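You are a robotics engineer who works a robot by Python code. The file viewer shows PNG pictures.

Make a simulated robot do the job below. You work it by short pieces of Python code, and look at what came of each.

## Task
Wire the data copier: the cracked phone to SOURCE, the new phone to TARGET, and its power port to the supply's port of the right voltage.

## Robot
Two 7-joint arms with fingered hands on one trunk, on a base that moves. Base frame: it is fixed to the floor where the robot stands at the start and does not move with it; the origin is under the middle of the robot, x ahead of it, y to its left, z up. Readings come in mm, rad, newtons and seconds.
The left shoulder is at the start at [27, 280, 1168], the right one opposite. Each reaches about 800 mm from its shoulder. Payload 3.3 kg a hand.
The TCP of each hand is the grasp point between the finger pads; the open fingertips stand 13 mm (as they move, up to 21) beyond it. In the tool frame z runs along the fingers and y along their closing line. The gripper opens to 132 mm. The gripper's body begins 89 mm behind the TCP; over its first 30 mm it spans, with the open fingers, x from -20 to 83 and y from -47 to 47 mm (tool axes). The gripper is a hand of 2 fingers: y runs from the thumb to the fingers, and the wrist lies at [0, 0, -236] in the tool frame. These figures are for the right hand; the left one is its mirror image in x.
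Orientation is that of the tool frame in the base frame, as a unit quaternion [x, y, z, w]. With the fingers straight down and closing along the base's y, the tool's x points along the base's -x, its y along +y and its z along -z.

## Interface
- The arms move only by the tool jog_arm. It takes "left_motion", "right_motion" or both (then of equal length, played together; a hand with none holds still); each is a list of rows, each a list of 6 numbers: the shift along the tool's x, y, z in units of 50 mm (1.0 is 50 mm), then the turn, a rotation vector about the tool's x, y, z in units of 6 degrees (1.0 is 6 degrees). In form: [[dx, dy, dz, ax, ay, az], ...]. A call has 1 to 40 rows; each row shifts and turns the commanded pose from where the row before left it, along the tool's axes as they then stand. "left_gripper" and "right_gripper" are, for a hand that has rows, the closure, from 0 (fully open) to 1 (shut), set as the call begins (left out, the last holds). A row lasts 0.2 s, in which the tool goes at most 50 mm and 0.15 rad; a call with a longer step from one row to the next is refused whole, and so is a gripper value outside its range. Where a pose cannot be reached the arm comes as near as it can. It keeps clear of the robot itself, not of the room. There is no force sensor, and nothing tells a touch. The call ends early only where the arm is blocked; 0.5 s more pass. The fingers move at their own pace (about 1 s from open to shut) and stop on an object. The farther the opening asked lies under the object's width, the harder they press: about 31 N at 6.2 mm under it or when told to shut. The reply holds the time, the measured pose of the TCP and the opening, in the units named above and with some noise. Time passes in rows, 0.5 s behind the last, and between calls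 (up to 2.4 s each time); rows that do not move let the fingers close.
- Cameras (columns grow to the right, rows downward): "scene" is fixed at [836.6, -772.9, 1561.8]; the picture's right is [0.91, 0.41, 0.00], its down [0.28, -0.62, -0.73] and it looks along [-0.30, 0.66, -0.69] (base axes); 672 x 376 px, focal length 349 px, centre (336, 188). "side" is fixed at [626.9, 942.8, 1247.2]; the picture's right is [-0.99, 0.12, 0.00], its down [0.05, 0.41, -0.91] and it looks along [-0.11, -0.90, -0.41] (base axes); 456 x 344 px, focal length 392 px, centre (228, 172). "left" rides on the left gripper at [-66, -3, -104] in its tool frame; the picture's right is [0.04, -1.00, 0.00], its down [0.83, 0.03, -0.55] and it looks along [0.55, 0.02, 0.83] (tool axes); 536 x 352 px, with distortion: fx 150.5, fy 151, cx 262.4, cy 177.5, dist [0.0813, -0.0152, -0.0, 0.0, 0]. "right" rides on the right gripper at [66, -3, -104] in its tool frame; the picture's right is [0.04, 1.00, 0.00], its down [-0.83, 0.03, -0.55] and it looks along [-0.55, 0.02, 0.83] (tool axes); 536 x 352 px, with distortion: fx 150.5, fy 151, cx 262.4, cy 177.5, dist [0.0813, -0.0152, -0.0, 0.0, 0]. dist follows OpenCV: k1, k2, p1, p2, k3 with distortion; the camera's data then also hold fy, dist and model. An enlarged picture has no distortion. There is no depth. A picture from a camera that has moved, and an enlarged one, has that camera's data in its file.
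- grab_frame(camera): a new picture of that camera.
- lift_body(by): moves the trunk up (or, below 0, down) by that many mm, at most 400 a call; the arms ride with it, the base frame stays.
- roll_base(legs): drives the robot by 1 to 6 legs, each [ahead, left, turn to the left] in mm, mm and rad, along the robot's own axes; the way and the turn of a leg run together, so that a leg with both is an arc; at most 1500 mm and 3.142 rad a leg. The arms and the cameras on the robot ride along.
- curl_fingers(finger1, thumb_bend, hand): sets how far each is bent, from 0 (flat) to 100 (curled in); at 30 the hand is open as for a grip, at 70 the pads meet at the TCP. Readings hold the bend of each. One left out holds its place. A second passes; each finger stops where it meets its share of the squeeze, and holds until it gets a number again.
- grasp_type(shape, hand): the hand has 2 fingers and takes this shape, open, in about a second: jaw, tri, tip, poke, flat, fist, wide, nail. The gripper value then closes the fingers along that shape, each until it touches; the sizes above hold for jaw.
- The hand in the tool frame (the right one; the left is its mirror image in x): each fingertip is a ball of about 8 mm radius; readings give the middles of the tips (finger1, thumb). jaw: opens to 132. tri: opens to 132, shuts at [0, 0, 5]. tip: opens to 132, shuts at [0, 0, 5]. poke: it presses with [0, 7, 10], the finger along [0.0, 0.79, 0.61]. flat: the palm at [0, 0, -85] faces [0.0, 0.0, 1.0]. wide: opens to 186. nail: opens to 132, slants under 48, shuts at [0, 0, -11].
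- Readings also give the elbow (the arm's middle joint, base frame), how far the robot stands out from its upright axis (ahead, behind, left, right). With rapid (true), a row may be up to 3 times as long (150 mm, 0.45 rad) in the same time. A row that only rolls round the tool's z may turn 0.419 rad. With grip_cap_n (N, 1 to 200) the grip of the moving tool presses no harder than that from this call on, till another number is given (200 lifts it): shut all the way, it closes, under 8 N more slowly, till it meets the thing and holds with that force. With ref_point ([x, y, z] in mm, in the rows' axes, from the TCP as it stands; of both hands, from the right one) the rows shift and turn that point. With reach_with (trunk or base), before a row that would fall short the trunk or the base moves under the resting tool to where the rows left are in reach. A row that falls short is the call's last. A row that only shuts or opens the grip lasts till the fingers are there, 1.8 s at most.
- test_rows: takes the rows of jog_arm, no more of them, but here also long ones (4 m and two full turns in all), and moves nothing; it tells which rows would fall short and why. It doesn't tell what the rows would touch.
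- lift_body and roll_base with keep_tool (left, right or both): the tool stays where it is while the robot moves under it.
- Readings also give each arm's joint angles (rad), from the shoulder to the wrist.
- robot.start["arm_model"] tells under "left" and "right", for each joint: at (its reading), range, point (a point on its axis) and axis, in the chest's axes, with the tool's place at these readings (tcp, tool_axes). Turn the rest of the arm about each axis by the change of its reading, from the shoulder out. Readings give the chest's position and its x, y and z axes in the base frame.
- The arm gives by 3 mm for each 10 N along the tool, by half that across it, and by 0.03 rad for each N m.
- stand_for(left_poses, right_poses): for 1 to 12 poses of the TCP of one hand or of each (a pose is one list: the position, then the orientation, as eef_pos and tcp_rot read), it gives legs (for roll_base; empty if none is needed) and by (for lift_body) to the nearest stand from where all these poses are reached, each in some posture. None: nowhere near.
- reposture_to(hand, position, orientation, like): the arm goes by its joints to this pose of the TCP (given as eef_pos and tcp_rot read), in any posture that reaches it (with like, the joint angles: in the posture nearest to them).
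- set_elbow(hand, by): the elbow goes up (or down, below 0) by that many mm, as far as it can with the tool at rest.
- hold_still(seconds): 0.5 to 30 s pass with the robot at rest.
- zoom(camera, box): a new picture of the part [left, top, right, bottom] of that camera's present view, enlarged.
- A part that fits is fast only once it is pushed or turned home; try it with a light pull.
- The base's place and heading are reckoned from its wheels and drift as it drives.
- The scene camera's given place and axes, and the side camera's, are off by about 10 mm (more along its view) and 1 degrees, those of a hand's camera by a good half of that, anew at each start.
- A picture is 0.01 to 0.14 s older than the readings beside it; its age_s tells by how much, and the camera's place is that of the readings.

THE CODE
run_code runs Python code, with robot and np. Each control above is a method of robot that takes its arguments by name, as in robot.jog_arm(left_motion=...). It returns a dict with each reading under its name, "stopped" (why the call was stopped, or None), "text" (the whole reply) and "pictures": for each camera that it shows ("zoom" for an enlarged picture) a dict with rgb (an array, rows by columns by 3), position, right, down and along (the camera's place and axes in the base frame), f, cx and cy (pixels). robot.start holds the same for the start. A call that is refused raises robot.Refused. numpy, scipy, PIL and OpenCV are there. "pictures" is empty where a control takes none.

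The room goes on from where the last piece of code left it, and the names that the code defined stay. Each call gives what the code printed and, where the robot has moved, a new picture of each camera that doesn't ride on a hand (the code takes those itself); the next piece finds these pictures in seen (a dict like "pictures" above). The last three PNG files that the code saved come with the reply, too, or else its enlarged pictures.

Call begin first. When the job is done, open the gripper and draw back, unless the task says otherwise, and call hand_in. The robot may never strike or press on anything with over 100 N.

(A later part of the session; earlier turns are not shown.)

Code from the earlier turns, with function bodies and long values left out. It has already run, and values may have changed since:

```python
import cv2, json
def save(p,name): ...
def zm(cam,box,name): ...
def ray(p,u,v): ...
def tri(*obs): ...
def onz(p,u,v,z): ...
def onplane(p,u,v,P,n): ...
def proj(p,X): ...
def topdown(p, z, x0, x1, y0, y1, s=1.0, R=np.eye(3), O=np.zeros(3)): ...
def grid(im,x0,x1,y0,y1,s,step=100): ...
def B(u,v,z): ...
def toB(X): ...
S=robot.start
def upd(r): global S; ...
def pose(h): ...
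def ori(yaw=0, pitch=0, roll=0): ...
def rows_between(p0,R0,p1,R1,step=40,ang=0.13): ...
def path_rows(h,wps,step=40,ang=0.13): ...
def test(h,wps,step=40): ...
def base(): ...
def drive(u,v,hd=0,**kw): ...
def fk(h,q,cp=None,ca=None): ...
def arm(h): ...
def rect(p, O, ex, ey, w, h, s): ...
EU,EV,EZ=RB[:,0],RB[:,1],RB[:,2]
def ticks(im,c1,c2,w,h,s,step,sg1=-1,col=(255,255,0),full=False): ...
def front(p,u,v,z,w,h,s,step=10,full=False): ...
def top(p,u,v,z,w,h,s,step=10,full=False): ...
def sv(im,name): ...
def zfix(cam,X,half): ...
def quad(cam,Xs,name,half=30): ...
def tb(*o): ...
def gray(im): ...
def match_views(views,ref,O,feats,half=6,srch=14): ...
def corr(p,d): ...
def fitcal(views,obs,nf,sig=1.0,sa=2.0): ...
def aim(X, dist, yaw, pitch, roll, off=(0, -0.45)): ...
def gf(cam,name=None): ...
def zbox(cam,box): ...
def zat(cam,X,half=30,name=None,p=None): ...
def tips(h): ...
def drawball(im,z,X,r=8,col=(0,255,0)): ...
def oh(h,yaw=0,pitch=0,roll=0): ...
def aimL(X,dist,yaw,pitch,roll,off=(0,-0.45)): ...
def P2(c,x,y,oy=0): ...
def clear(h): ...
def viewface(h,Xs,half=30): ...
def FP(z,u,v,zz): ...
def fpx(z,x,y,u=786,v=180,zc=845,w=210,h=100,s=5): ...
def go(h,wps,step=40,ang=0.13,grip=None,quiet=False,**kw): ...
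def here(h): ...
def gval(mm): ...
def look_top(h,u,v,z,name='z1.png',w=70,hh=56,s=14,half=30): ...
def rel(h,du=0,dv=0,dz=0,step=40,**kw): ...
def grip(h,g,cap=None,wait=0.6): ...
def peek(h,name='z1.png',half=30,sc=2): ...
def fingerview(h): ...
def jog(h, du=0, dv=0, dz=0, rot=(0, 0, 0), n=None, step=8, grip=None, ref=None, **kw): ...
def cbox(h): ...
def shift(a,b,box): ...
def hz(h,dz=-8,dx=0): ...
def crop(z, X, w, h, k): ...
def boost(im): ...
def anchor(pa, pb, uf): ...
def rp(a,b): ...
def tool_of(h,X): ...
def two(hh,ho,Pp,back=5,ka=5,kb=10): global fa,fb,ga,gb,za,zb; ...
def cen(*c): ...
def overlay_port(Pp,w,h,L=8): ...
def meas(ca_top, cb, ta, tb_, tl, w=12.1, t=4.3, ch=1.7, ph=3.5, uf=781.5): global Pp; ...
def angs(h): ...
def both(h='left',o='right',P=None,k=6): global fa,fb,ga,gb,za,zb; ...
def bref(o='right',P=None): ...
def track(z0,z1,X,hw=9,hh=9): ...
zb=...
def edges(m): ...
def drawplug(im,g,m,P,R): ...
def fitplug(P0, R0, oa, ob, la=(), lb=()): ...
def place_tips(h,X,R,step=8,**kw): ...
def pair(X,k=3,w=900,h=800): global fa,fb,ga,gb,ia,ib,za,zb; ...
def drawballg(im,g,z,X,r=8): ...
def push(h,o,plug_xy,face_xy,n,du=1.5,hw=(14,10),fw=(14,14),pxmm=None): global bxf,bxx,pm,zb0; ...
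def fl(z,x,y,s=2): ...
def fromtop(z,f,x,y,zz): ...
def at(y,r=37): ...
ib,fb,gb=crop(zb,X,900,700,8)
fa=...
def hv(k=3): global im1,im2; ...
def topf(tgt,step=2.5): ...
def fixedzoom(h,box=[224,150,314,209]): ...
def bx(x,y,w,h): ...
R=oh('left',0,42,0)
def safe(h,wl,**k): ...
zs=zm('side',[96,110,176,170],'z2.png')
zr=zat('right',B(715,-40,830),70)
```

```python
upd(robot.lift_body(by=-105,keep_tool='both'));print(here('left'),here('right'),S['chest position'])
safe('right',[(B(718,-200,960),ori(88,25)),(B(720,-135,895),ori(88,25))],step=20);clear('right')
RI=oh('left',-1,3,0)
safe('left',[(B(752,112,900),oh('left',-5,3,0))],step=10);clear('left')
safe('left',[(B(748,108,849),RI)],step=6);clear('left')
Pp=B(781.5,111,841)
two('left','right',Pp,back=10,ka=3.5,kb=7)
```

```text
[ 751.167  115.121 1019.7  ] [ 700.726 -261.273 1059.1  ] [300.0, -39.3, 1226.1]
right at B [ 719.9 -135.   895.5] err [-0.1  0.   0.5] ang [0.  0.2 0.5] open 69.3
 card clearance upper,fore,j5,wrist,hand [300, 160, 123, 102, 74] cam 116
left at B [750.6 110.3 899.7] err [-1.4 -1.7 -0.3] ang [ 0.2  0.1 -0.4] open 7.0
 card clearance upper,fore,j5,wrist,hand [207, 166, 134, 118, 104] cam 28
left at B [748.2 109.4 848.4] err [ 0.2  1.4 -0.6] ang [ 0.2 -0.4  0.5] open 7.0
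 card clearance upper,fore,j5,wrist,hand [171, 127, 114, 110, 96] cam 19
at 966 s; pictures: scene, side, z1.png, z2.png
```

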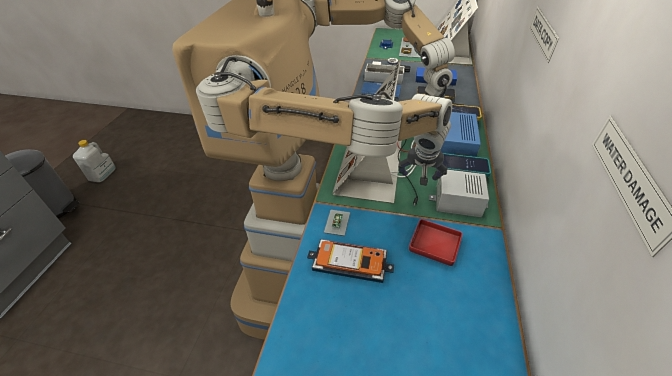

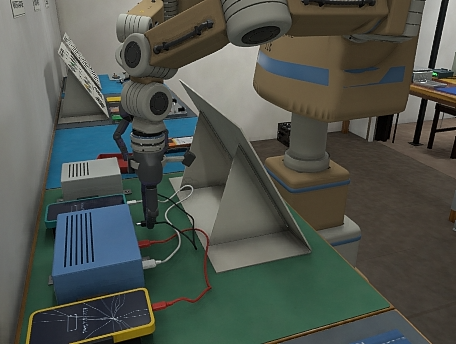

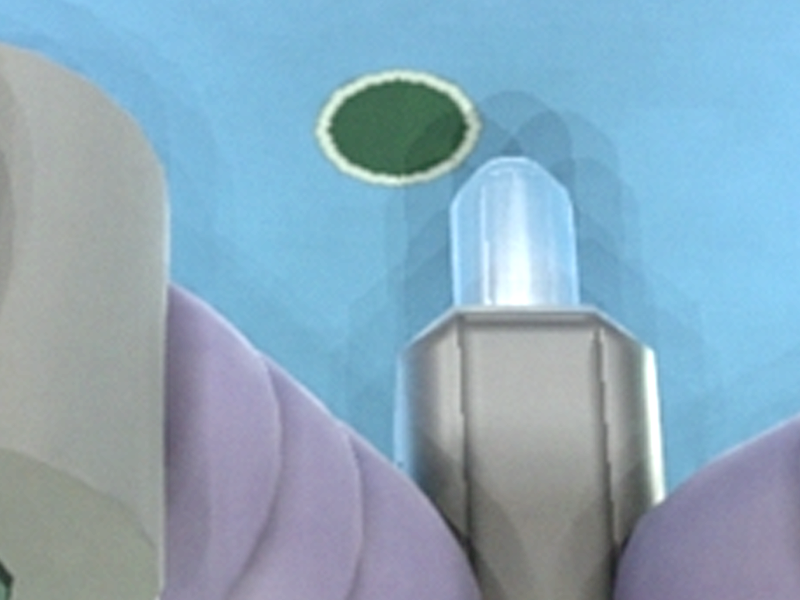

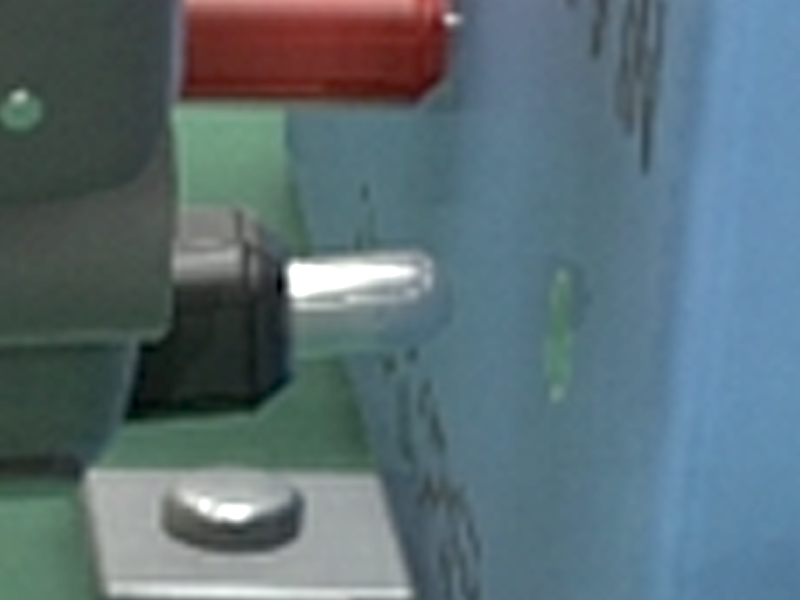

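```python
def meas2(pa,pb,sa,sb,r=2.75,uf=781.5):
    global Pp
    Pp=onplane(*fa(*pa),B(uf,0,0),EU)
    o,dd=ray(*fb(*pb));e=(Pp-o)-dd*((Pp-o)@dd);zb['position']=zb['position']+e
    X,er=tri(fa(*sa),fb(*sb));c=toB(X-Pp)+[r,0,0]
    print('port',toB(Pp).round(1),'tip rel',c.round(2),'res',er,'shiftB',toB(e).round(1));return c,X
c,X=meas2((399,128),(560,334),(512,218),(404,302))
def axis_dir(la,lb):
    # one image line in each view, parallel to the plug's axis
    n=[]
    for f,l in((fa,la),(fb,lb)):
        n.append(np.cross(ray(*f(*l[0]))[1],ray(*f(*l[1]))[1]))
    d=toB(np.cross(*n));d=d/np.linalg.norm(d)*np.sign(d[0]);print('yaw',np.degrees(np.arctan2(d[1],d[0])).round(1),'nose up',np.degrees(np.arcsin(d[2])).round(1));return d
axis_dir([(530.5,321),(541,520)],[(290,257),(404,253)])
axis_dir([(530.5,321),(541,520)],[(128,417),(255,408)])
print([toB(onplane(*fa(*q),B(781.5,0,0),EU)-Pp).round(2) for q in [(316,131),(482,126),(330,131),(468,126)]])
```

```text
port [781.5 110.7 842. ] tip rel [-7.06 -4.84  3.59] res [0.2, 0.2] shiftB [0.6 0.8 2.5]
yaw -1.1 nose up 3.5
yaw -1.0 nose up 5.7
[array([-0.  ,  3.93,  0.04]), array([-0.  , -3.94, -0.11]), array([-0.  ,  3.27,  0.  ]), array([-0.  , -3.27, -0.07])]
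at 966 s; pictures: none, as the robot has not moved
```

```python
P,R=pose('left');ref=R.T@(X-P)
jog('left',du=4.5,dv=4.8,dz=-3.6,rot=(0,4.5,1),ref=ref,step=2)
two('left','right',Pp,back=10,ka=3.5,kb=7);print(here('left'),angs('left'))
```

```text
[752.967 112.579 846.2  ] [0.06 1.61 0.33]
at 968 s; pictures: scene, side, z1.png, z2.png
```

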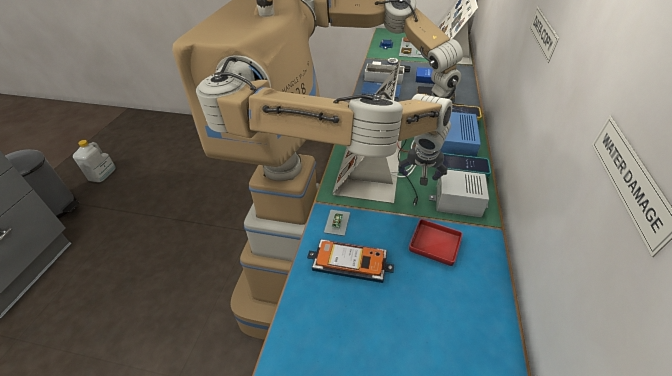

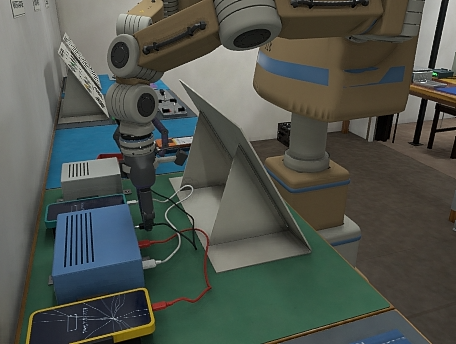

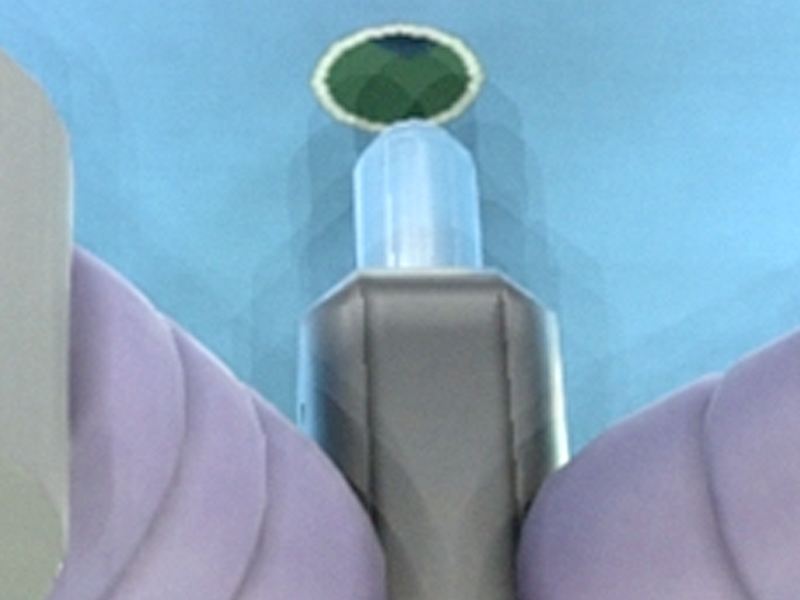

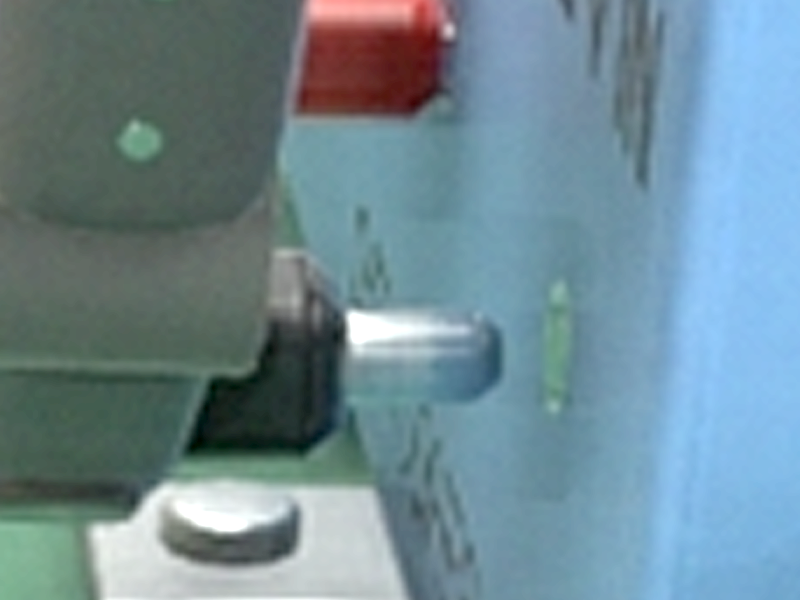

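```python
c,X=meas2((397,78),(558,347),(414.5,167.5),(469,356),r=1.8)
jog('left',du=float(-c[0])-0.3,dv=float(-c[1]),dz=float(-c[2]),step=1)
two('left','right',Pp,back=10,ka=3.5,kb=7);print(here('left'),angs('left'))
```

```text
port [781.5 110.4 845.1] tip rel [-3.3  -0.59 -0.32] res [0.2, 0.2] shiftB [0.8 1.7 5.1]
[757.42  113.758 848.5  ] [0.16 1.48 0.33]
at 969 s; pictures: scene, side, z1.png, z2.png
```

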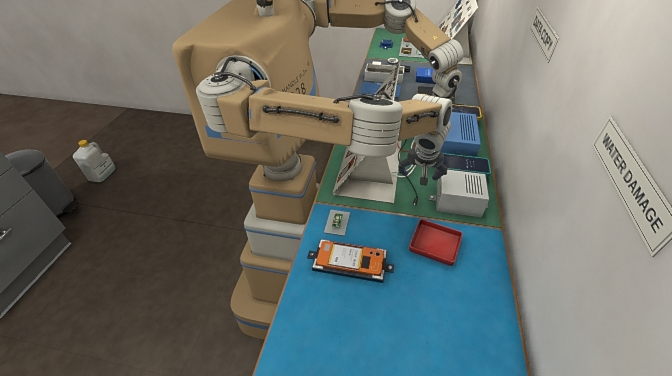

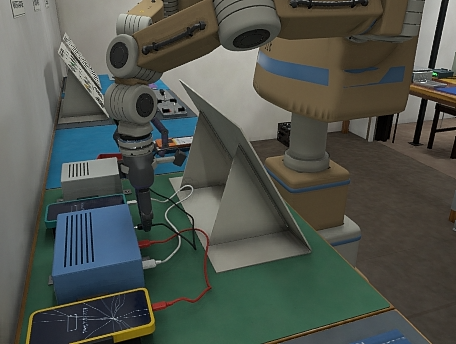

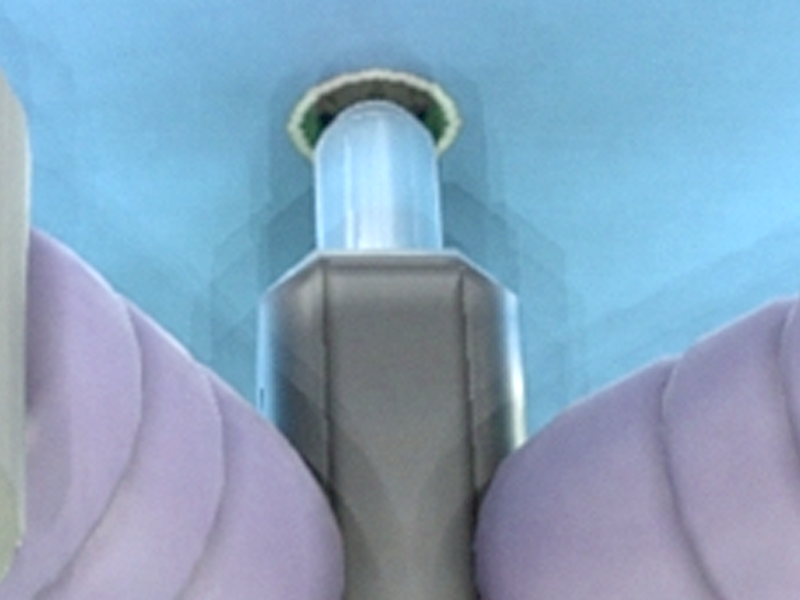

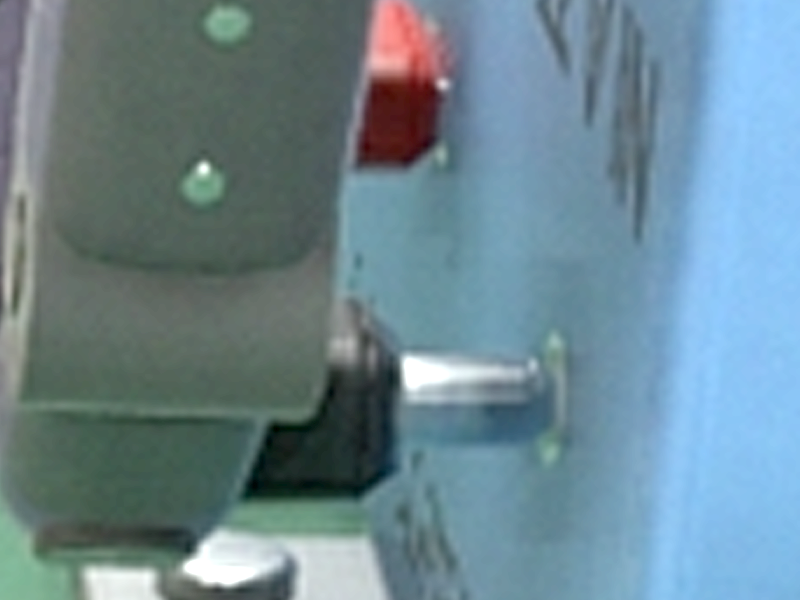

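```python
c,X=meas2((375,123),(554,398),(376,148),(523,400),r=1.8)
both('left','right',k=5)
zb_prev=zb
for i in range(3):
    jog('left',du=1.5,step=0.75)
both('left','right',k=5)
```

```text
port [781.5 111.  844.8] tip rel [ 0.15  0.   -0.03] res [0.2, 0.2] shiftB [0.6 1.7 5.1]
[757.42  113.758 848.5  ] 7.0 [[0.3, 14.1, 4.7], [-0.2, -7.7, 4.3]] [0.16 1.48 0.33]
[760.046 113.595 847.4  ] 7.0 [[0.3, 14.1, 4.7], [-0.2, -7.7, 4.3]] [0.05 1.49 0.22]
at 971 s; pictures: scene, side, z1.png, z2.png
```

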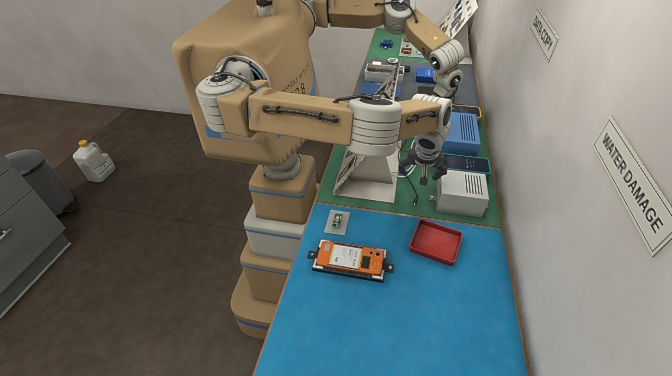

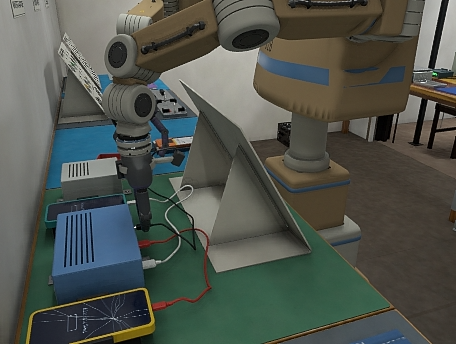

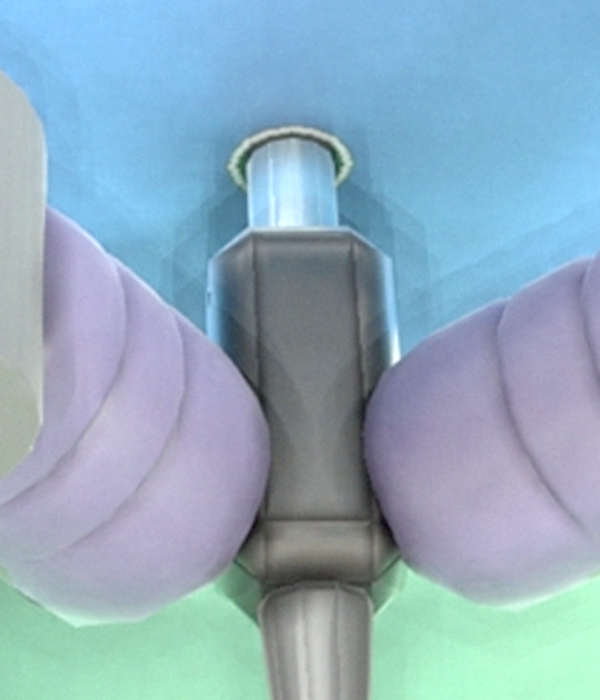

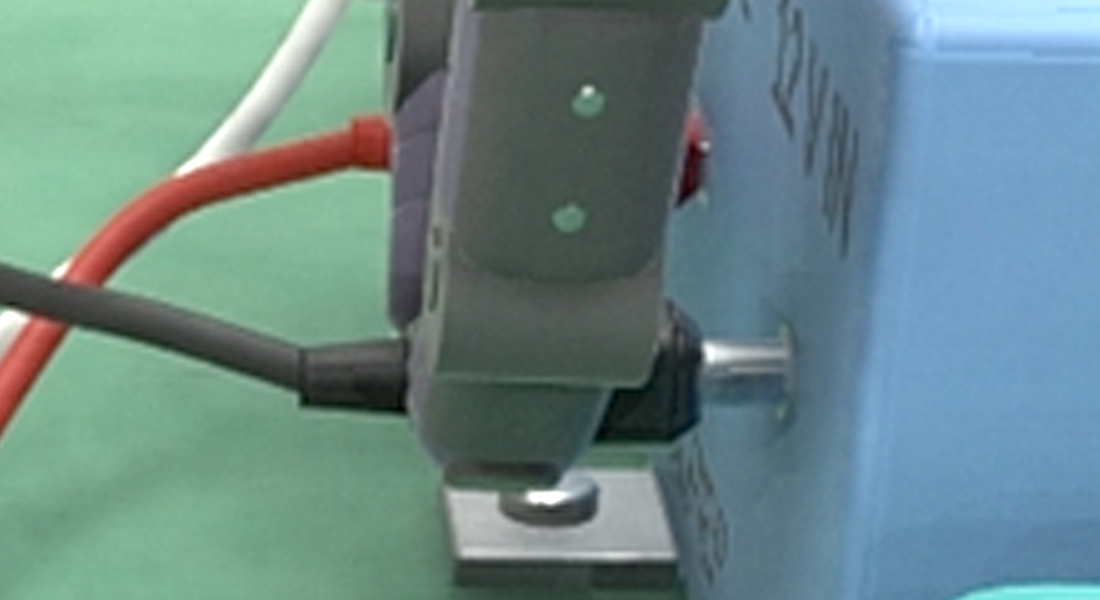

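```python
grip('left',1.0,cap=24,wait=0.5)
both('left','right',k=5)
push('left','right',(320,375),(815,165),5,hw=(12,10))
both('left','right',k=5)
```

```text
left open 7.2 [[-0.1, 13.2, 4.5], [-0.2, -7.1, 3.9]]
[760.024 113.497 847.4  ] 7.2 [[-0.1, 13.2, 4.5], [-0.2, -7.1, 3.9]] [0.05 1.49 0.22]
[760.5 113.6 847.1] plug 1.24 (-3.11, -0.71, 0.97) (-0.09, -0.3, 0.96)
[760.8 112.7 848. ] plug 2.3 (-5.69, 2.22, 0.95) (-0.08, 0.52, 0.96)
[761.1 112.8 847.6] plug 2.14 (-5.27, 0.97, 0.98) (-0.05, 0.61, 0.97)
[763.2 113.4 847.5] plug 3.16 (-7.86, 2.13, 0.96) (-0.14, 0.01, 0.93)
[765.8 112.6 847.7] plug 87.85 (-14.75, -0.49, 0.95) (199.82, -186.33, 0.59)
[765.755 112.555 847.7  ] 7.3 [[-0.1, 13.2, 4.5], [-0.2, -7.1, 3.9]] [0.07 1.72 0.22]
at 979 s; pictures: scene, side, z1.png, z2.png
```

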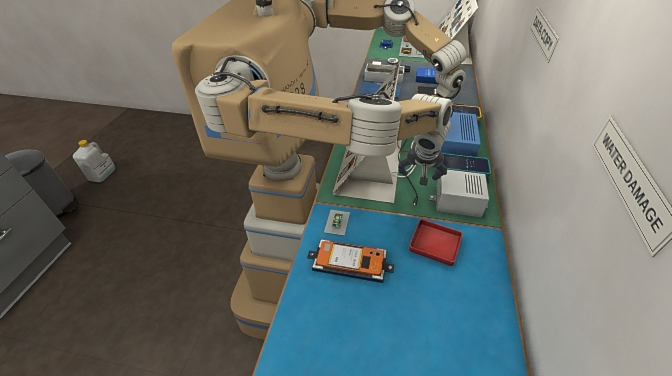

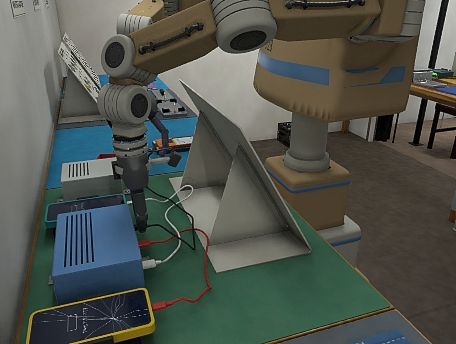

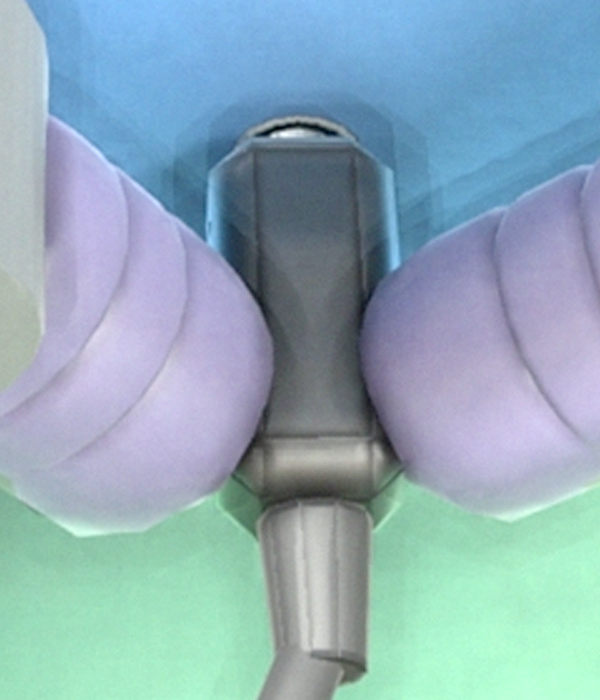

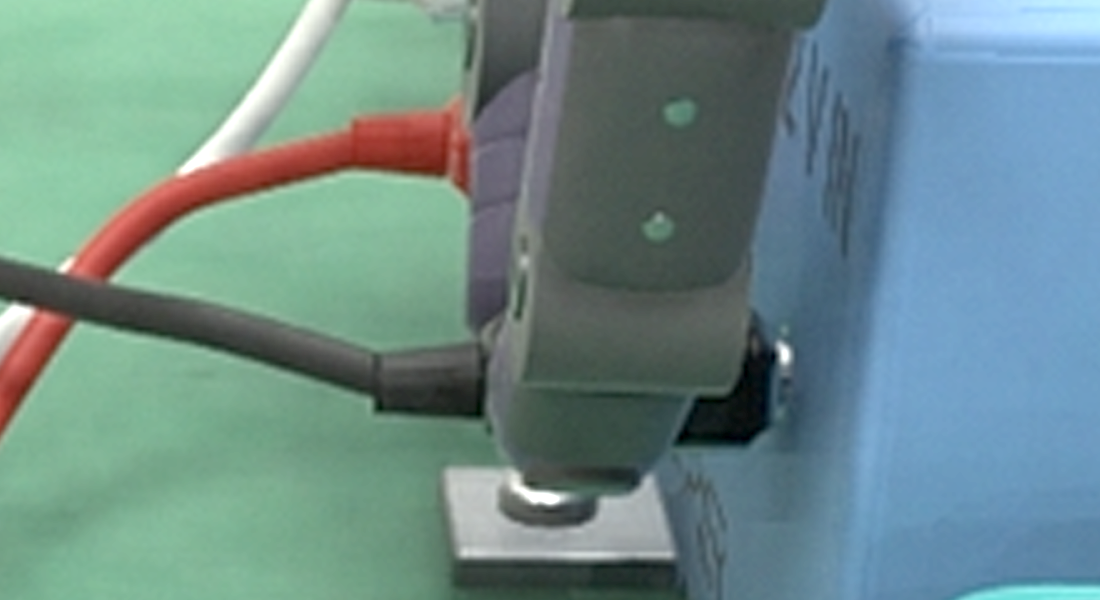

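```python
push('left','right',(395,380),(915,70),3,hw=(12,10),fw=(10,10))
both('left','right',k=5)
```

```text
[767.8 113.5 848. ] plug 0.67 (-2.03, 2.61, 0.96) (-0.4, 0.33, 0.98)
[768.  113.7 848.1] plug 0.66 (-2.05, 2.72, 0.97) (-0.44, 0.3, 0.98)
[766.7 113.9 848.4] plug 0.86 (-2.69, 2.86, 0.98) (-0.59, 0.05, 0.98)
[766.661 113.892 848.4  ] 7.3 [[-0.1, 13.2, 4.5], [-0.2, -7.1, 3.9]] [0.12 2.18 0.22]
at 983 s; pictures: scene, side, z1.png, z2.png
```

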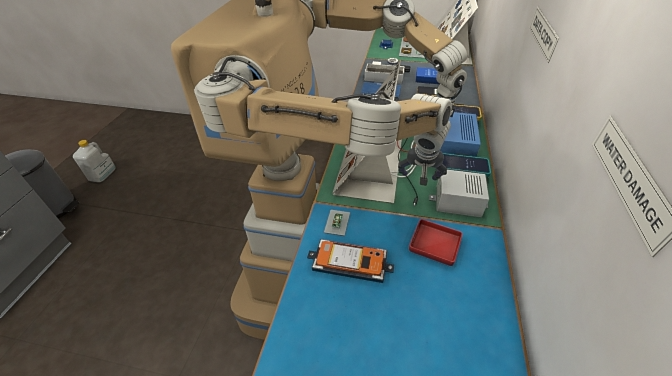

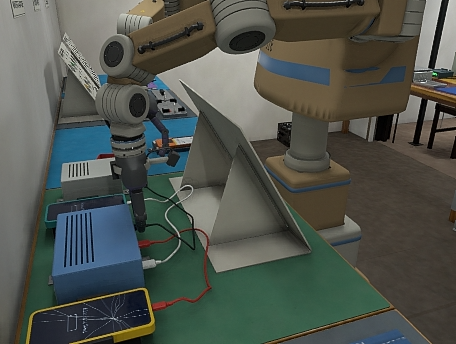

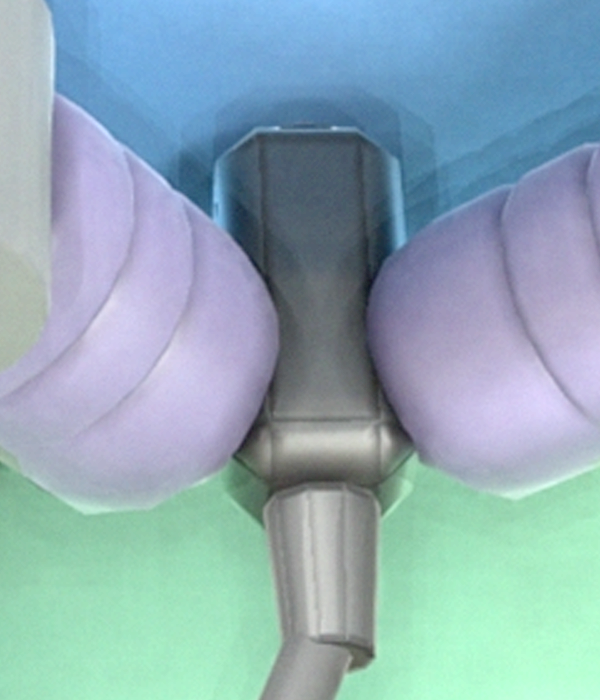

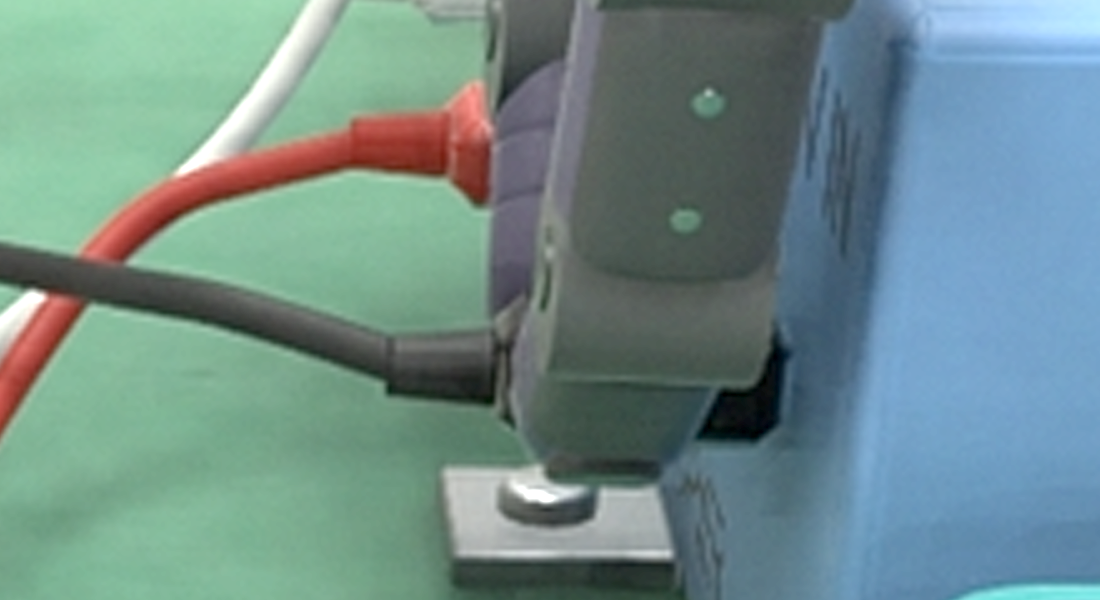

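```python
jog('left',du=-5.5,step=1)
grip('left',gval(26),wait=0.8)
jog('left',du=-6,dz=45,step=8)
both('left','right',k=5)
safe('left',[(B(752,100,940),oh('left',-5,0,0))],step=12,grip=gval(40))
p=gf('left');sv(cv2.resize(p['rgb'][::-1,::-1],None,fx=2,fy=2,interpolation=cv2.INTER_CUBIC),'z3.png')
```

```text
left open 27.6 [[0.2, 20.6, 4.7], [0.3, -21.2, 4.8]]
[760.483 112.783 892.7  ] 27.6 [[0.2, 20.6, 4.7], [0.3, -21.2, 4.8]] [0.16 1.48 0.22]
left at B [753.5 101.2 940. ] err [1.5 1.2 0. ] ang [-0.2  0.   0. ] open 41.1
at 991 s; pictures: scene, side, z1.png, z2.png, z3.png
```

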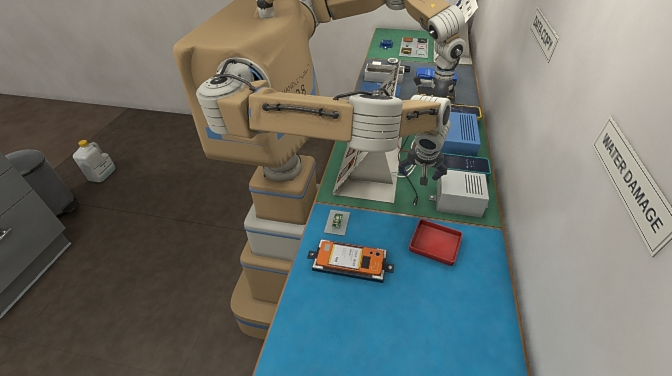

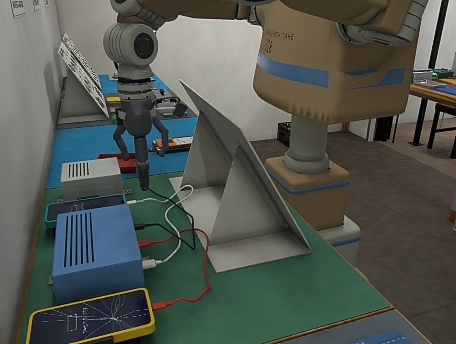

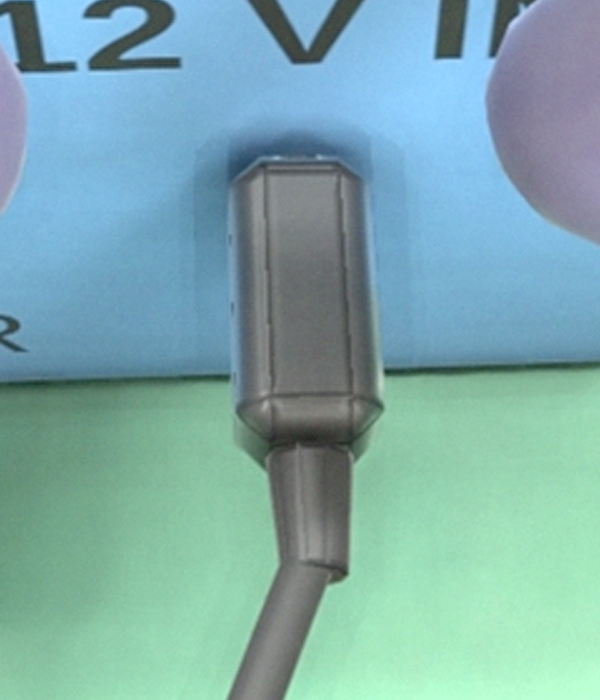

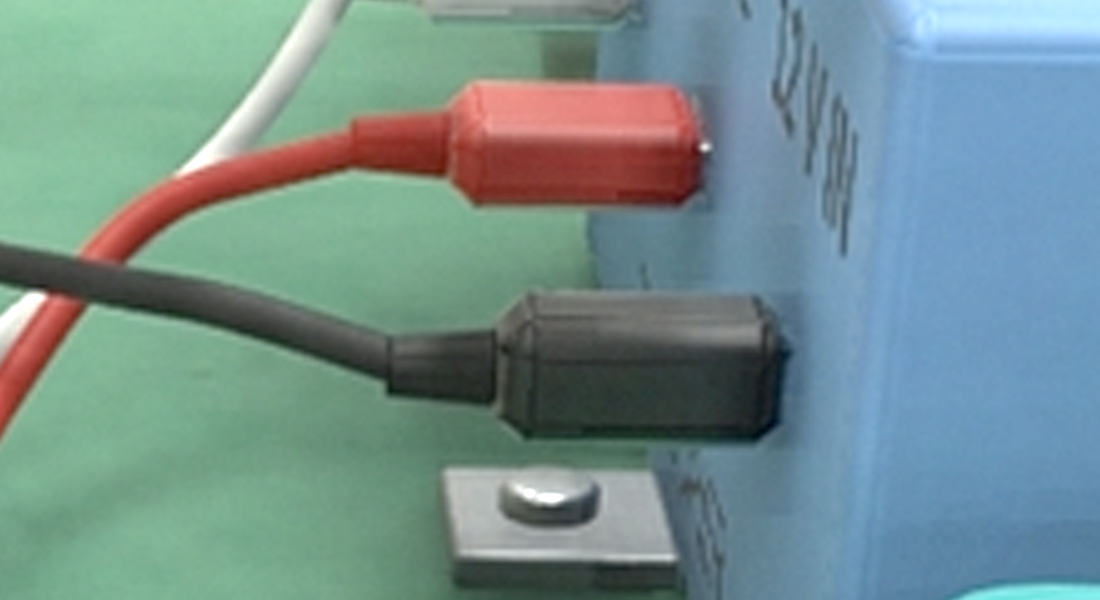

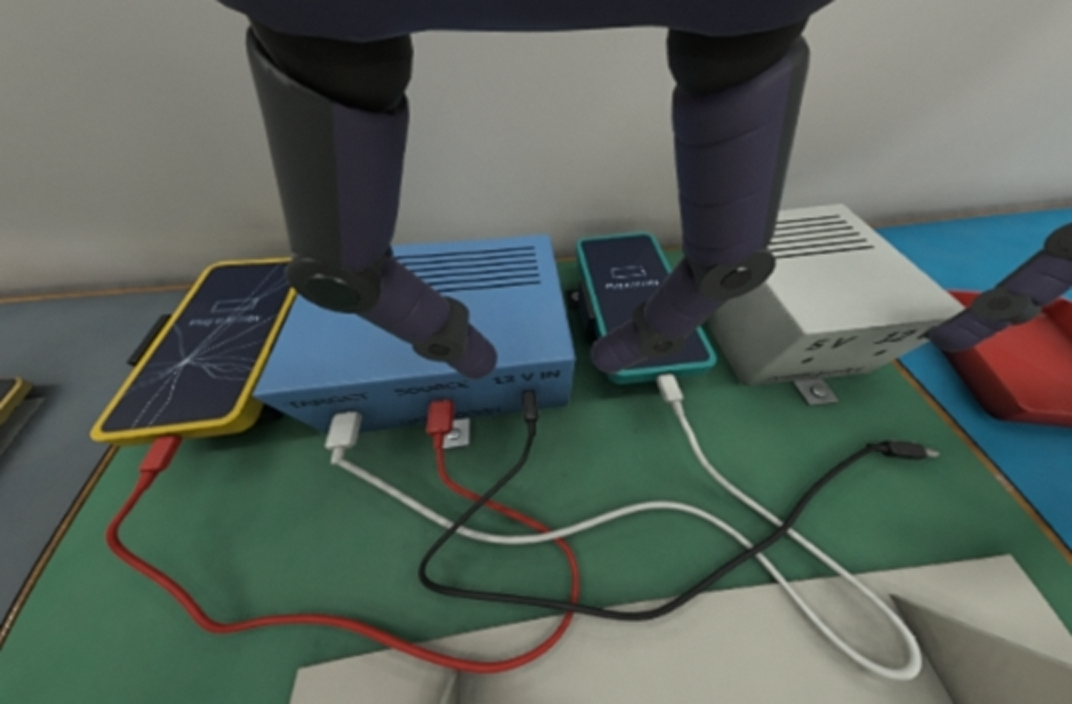

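```python
safe('right',[(B(720,-170,930),ori(88,25))],step=20)
safe('left',[(B(735,100,960),oh('left',-70,0,0))],step=15,ang=0.12)
drive(277,-320);print(here('left'),here('right'));clear('left')
safe('left',[(B(718,-152,930),oh('left',-90,0,0)),(B(716,-155,885),oh('left',-98,0,0))],step=12,ang=0.1,grip=gval(24));clear('left')
zl,f=look_top('left',716,-158,812.5,'z1.png',w=90,hh=80,s=10,half=40)
print(S['left_joint angles'])
```

```text
right at B [ 720.1 -168.5  929.5] err [ 0.1  1.5 -0.5] ang [ 0.1 -0.3 -0.1] open 69.3
left at B [733.2  98.9 960.2] err [-1.8 -1.1  0.2] ang [0.1 0.2 0.1] open 41.1
base B [ 278.9 -318.     0. ] hd 0.5
[ 735.402 -117.254  960.1  ] [ 721.99 -384.84  929.9 ]
 card clearance upper,fore,j5,wrist,hand [263, 210, 174, 137, 97] cam 83
left at B [ 715.3 -153.3  885.3] err [-0.7  1.7  0.3] ang [-0.3  0.1 -0.2] open 24.2
 card clearance upper,fore,j5,wrist,hand [219, 142, 108, 92, 67] cam 93
[1.876, 0.154, -2.229, 1.471, -0.979, 0.337, -0.389]
at 999 s; pictures: scene, side, z1.png
```

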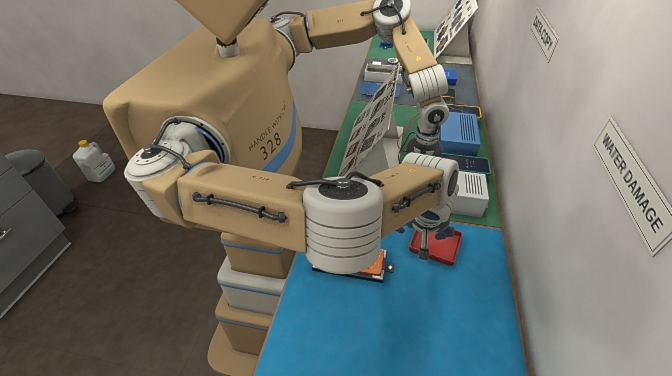

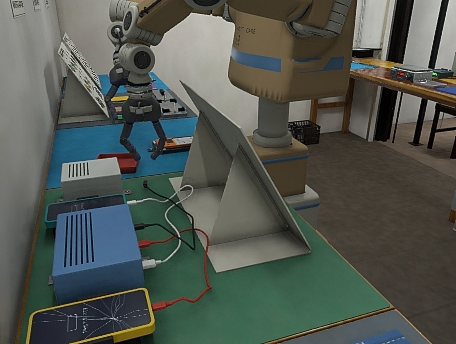

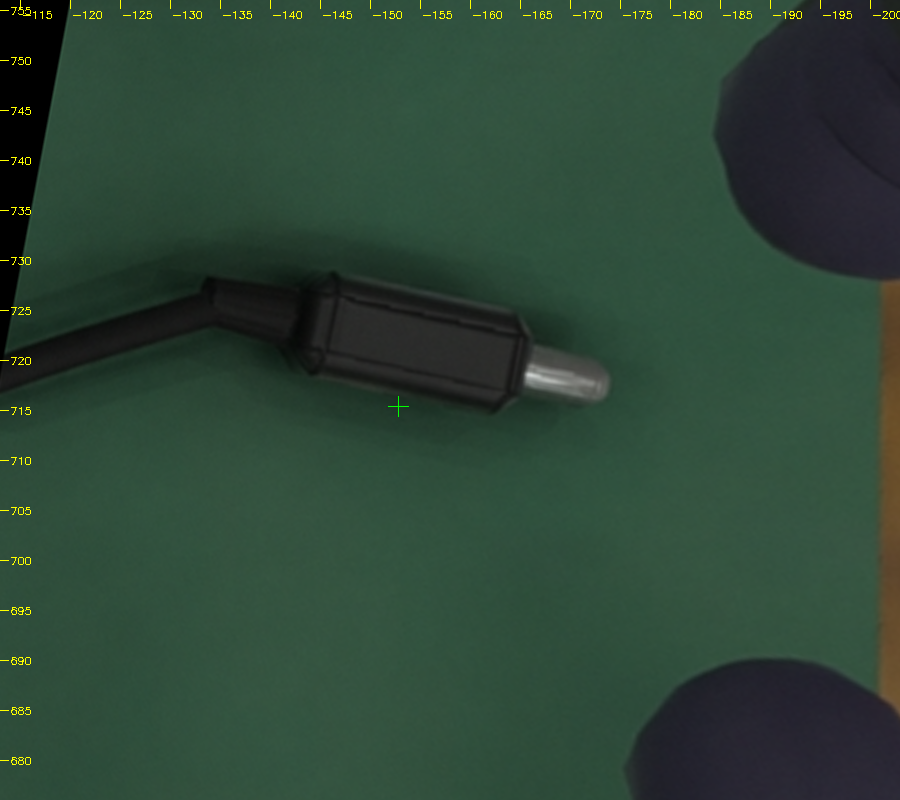

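```python
grip('left',gval(16),cap=10,wait=0.5)
R=oh('left',-101.5,0,0)
place_tips('left',B(722,-152,845),R,step=8);clear('left')
p=gf('left');sv(top(p,745,-140,802,140,120,7,10),'z1.png')
z=zat('right',B(750,-158,860),40);sv(boost(cv2.resize(z['rgb'][::-1,::-1],None,fx=2,fy=2,interpolation=cv2.INTER_CUBIC)),'z2.png')
zl,f=look_top('left',720,-155,812.5,'z3.png',w=60,hh=60,s=12,half=35)
```

```text
left open 15.2 [[-0.2, 15.4, 4.3], [-0.5, -15.3, 5.1]]
left at B [ 722.1 -151.9  849.7] err [0.1 0.1 0. ] ang [ 0.4 -0.2  0.4] open 15.3
 card clearance upper,fore,j5,wrist,hand [189, 121, 103, 96, 72] cam 102
at 1002 s; pictures: scene, side, z1.png, z2.png, z3.png
```

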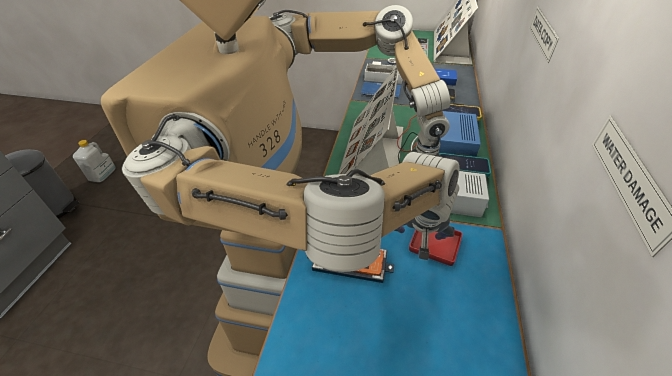

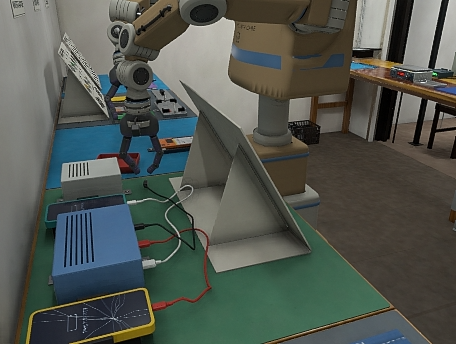

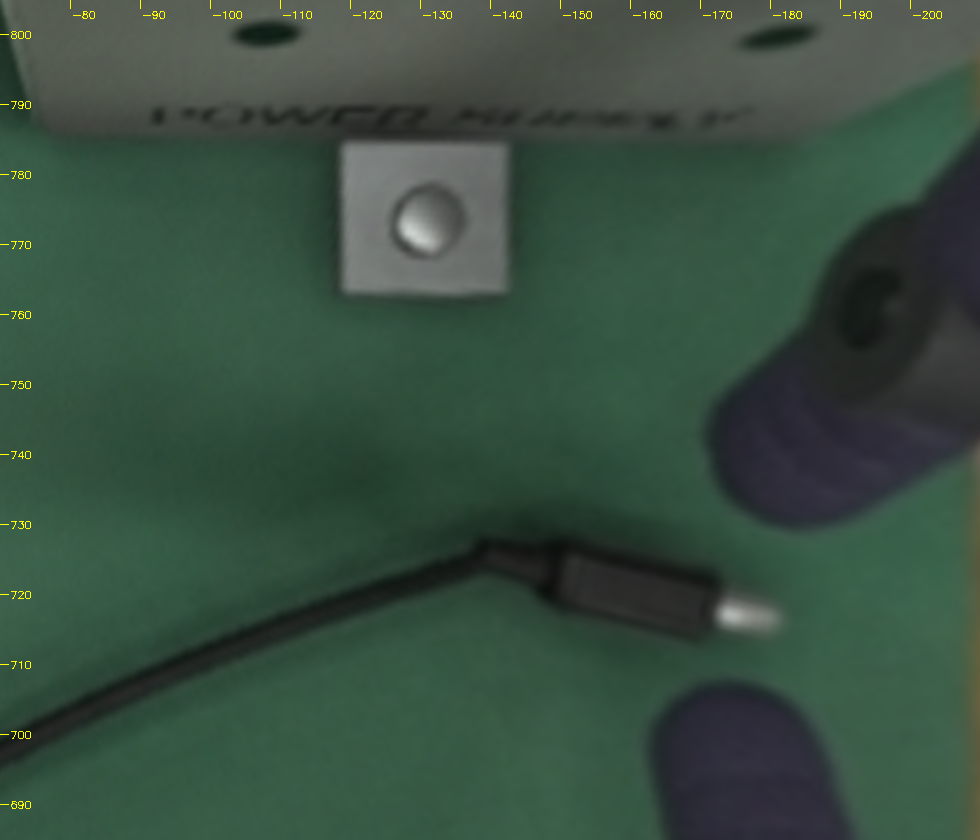

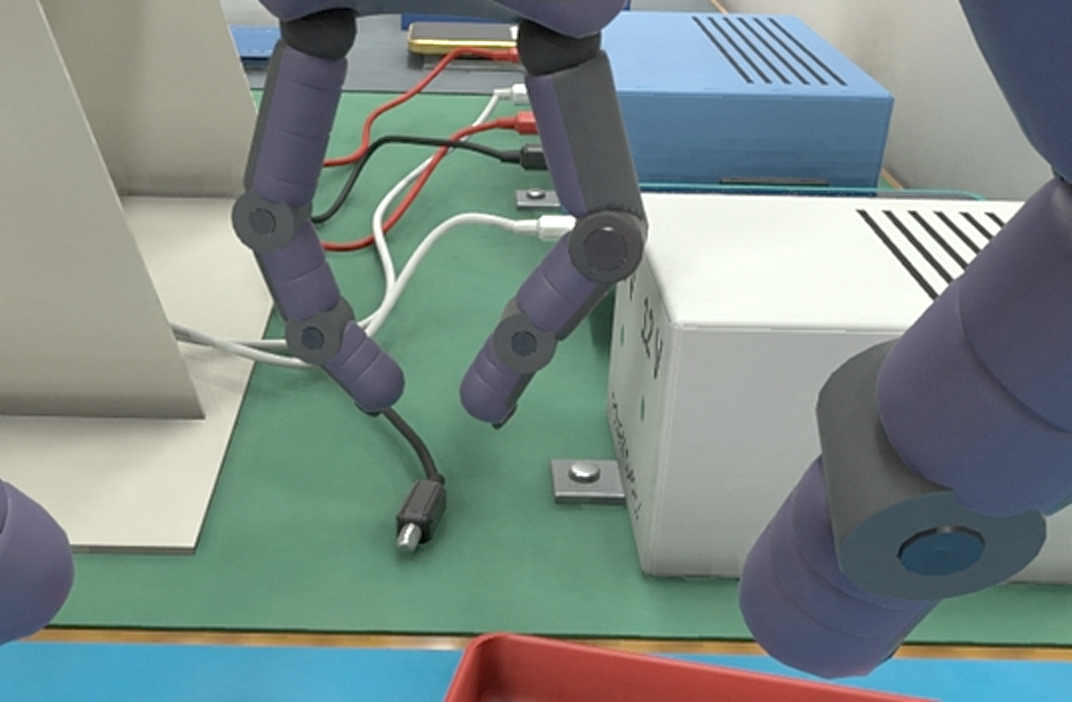

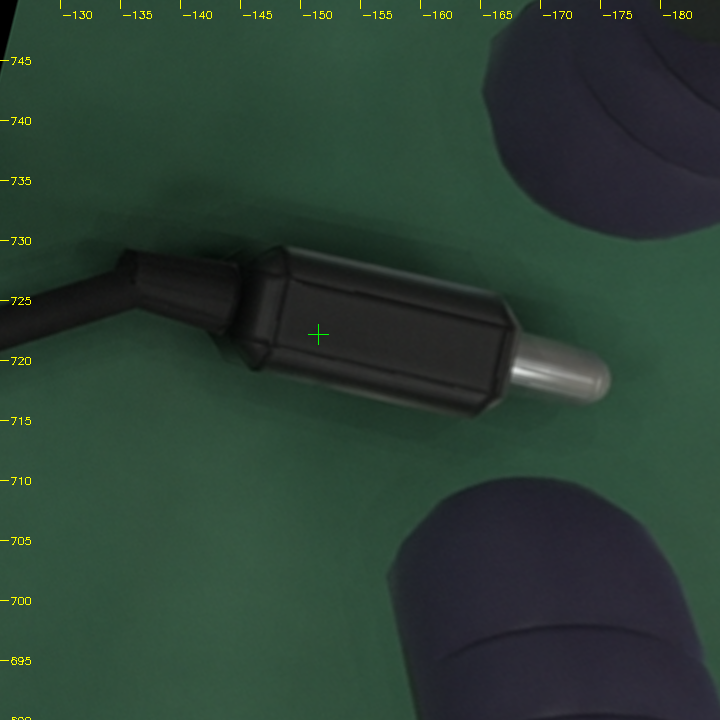

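```python
place_tips('left',B(722.6,-153.6,822),R,step=5);clear('left')
zl,f=look_top('left',720,-155,812.5,'z1.png',w=60,hh=60,s=12,half=35)
z=zat('right',B(750,-158,845),30);sv(boost(cv2.resize(z['rgb'][::-1,::-1],None,fx=2,fy=2,interpolation=cv2.INTER_CUBIC)),'z2.png')
print([toB(x).round(1) for x in tips('left')])
```

```text
left at B [ 723.6 -155.3  825.6] err [ 1.  -1.7 -1.1] ang [-0.2  0.   0. ] open 15.3
 card clearance upper,fore,j5,wrist,hand [172, 106, 98, 93, 69] cam 100
[array([ 708.6, -152.1,  821.3]), array([ 738.7, -157.9,  820.5])]
at 1003 s; pictures: scene, side, z1.png, z2.png
```

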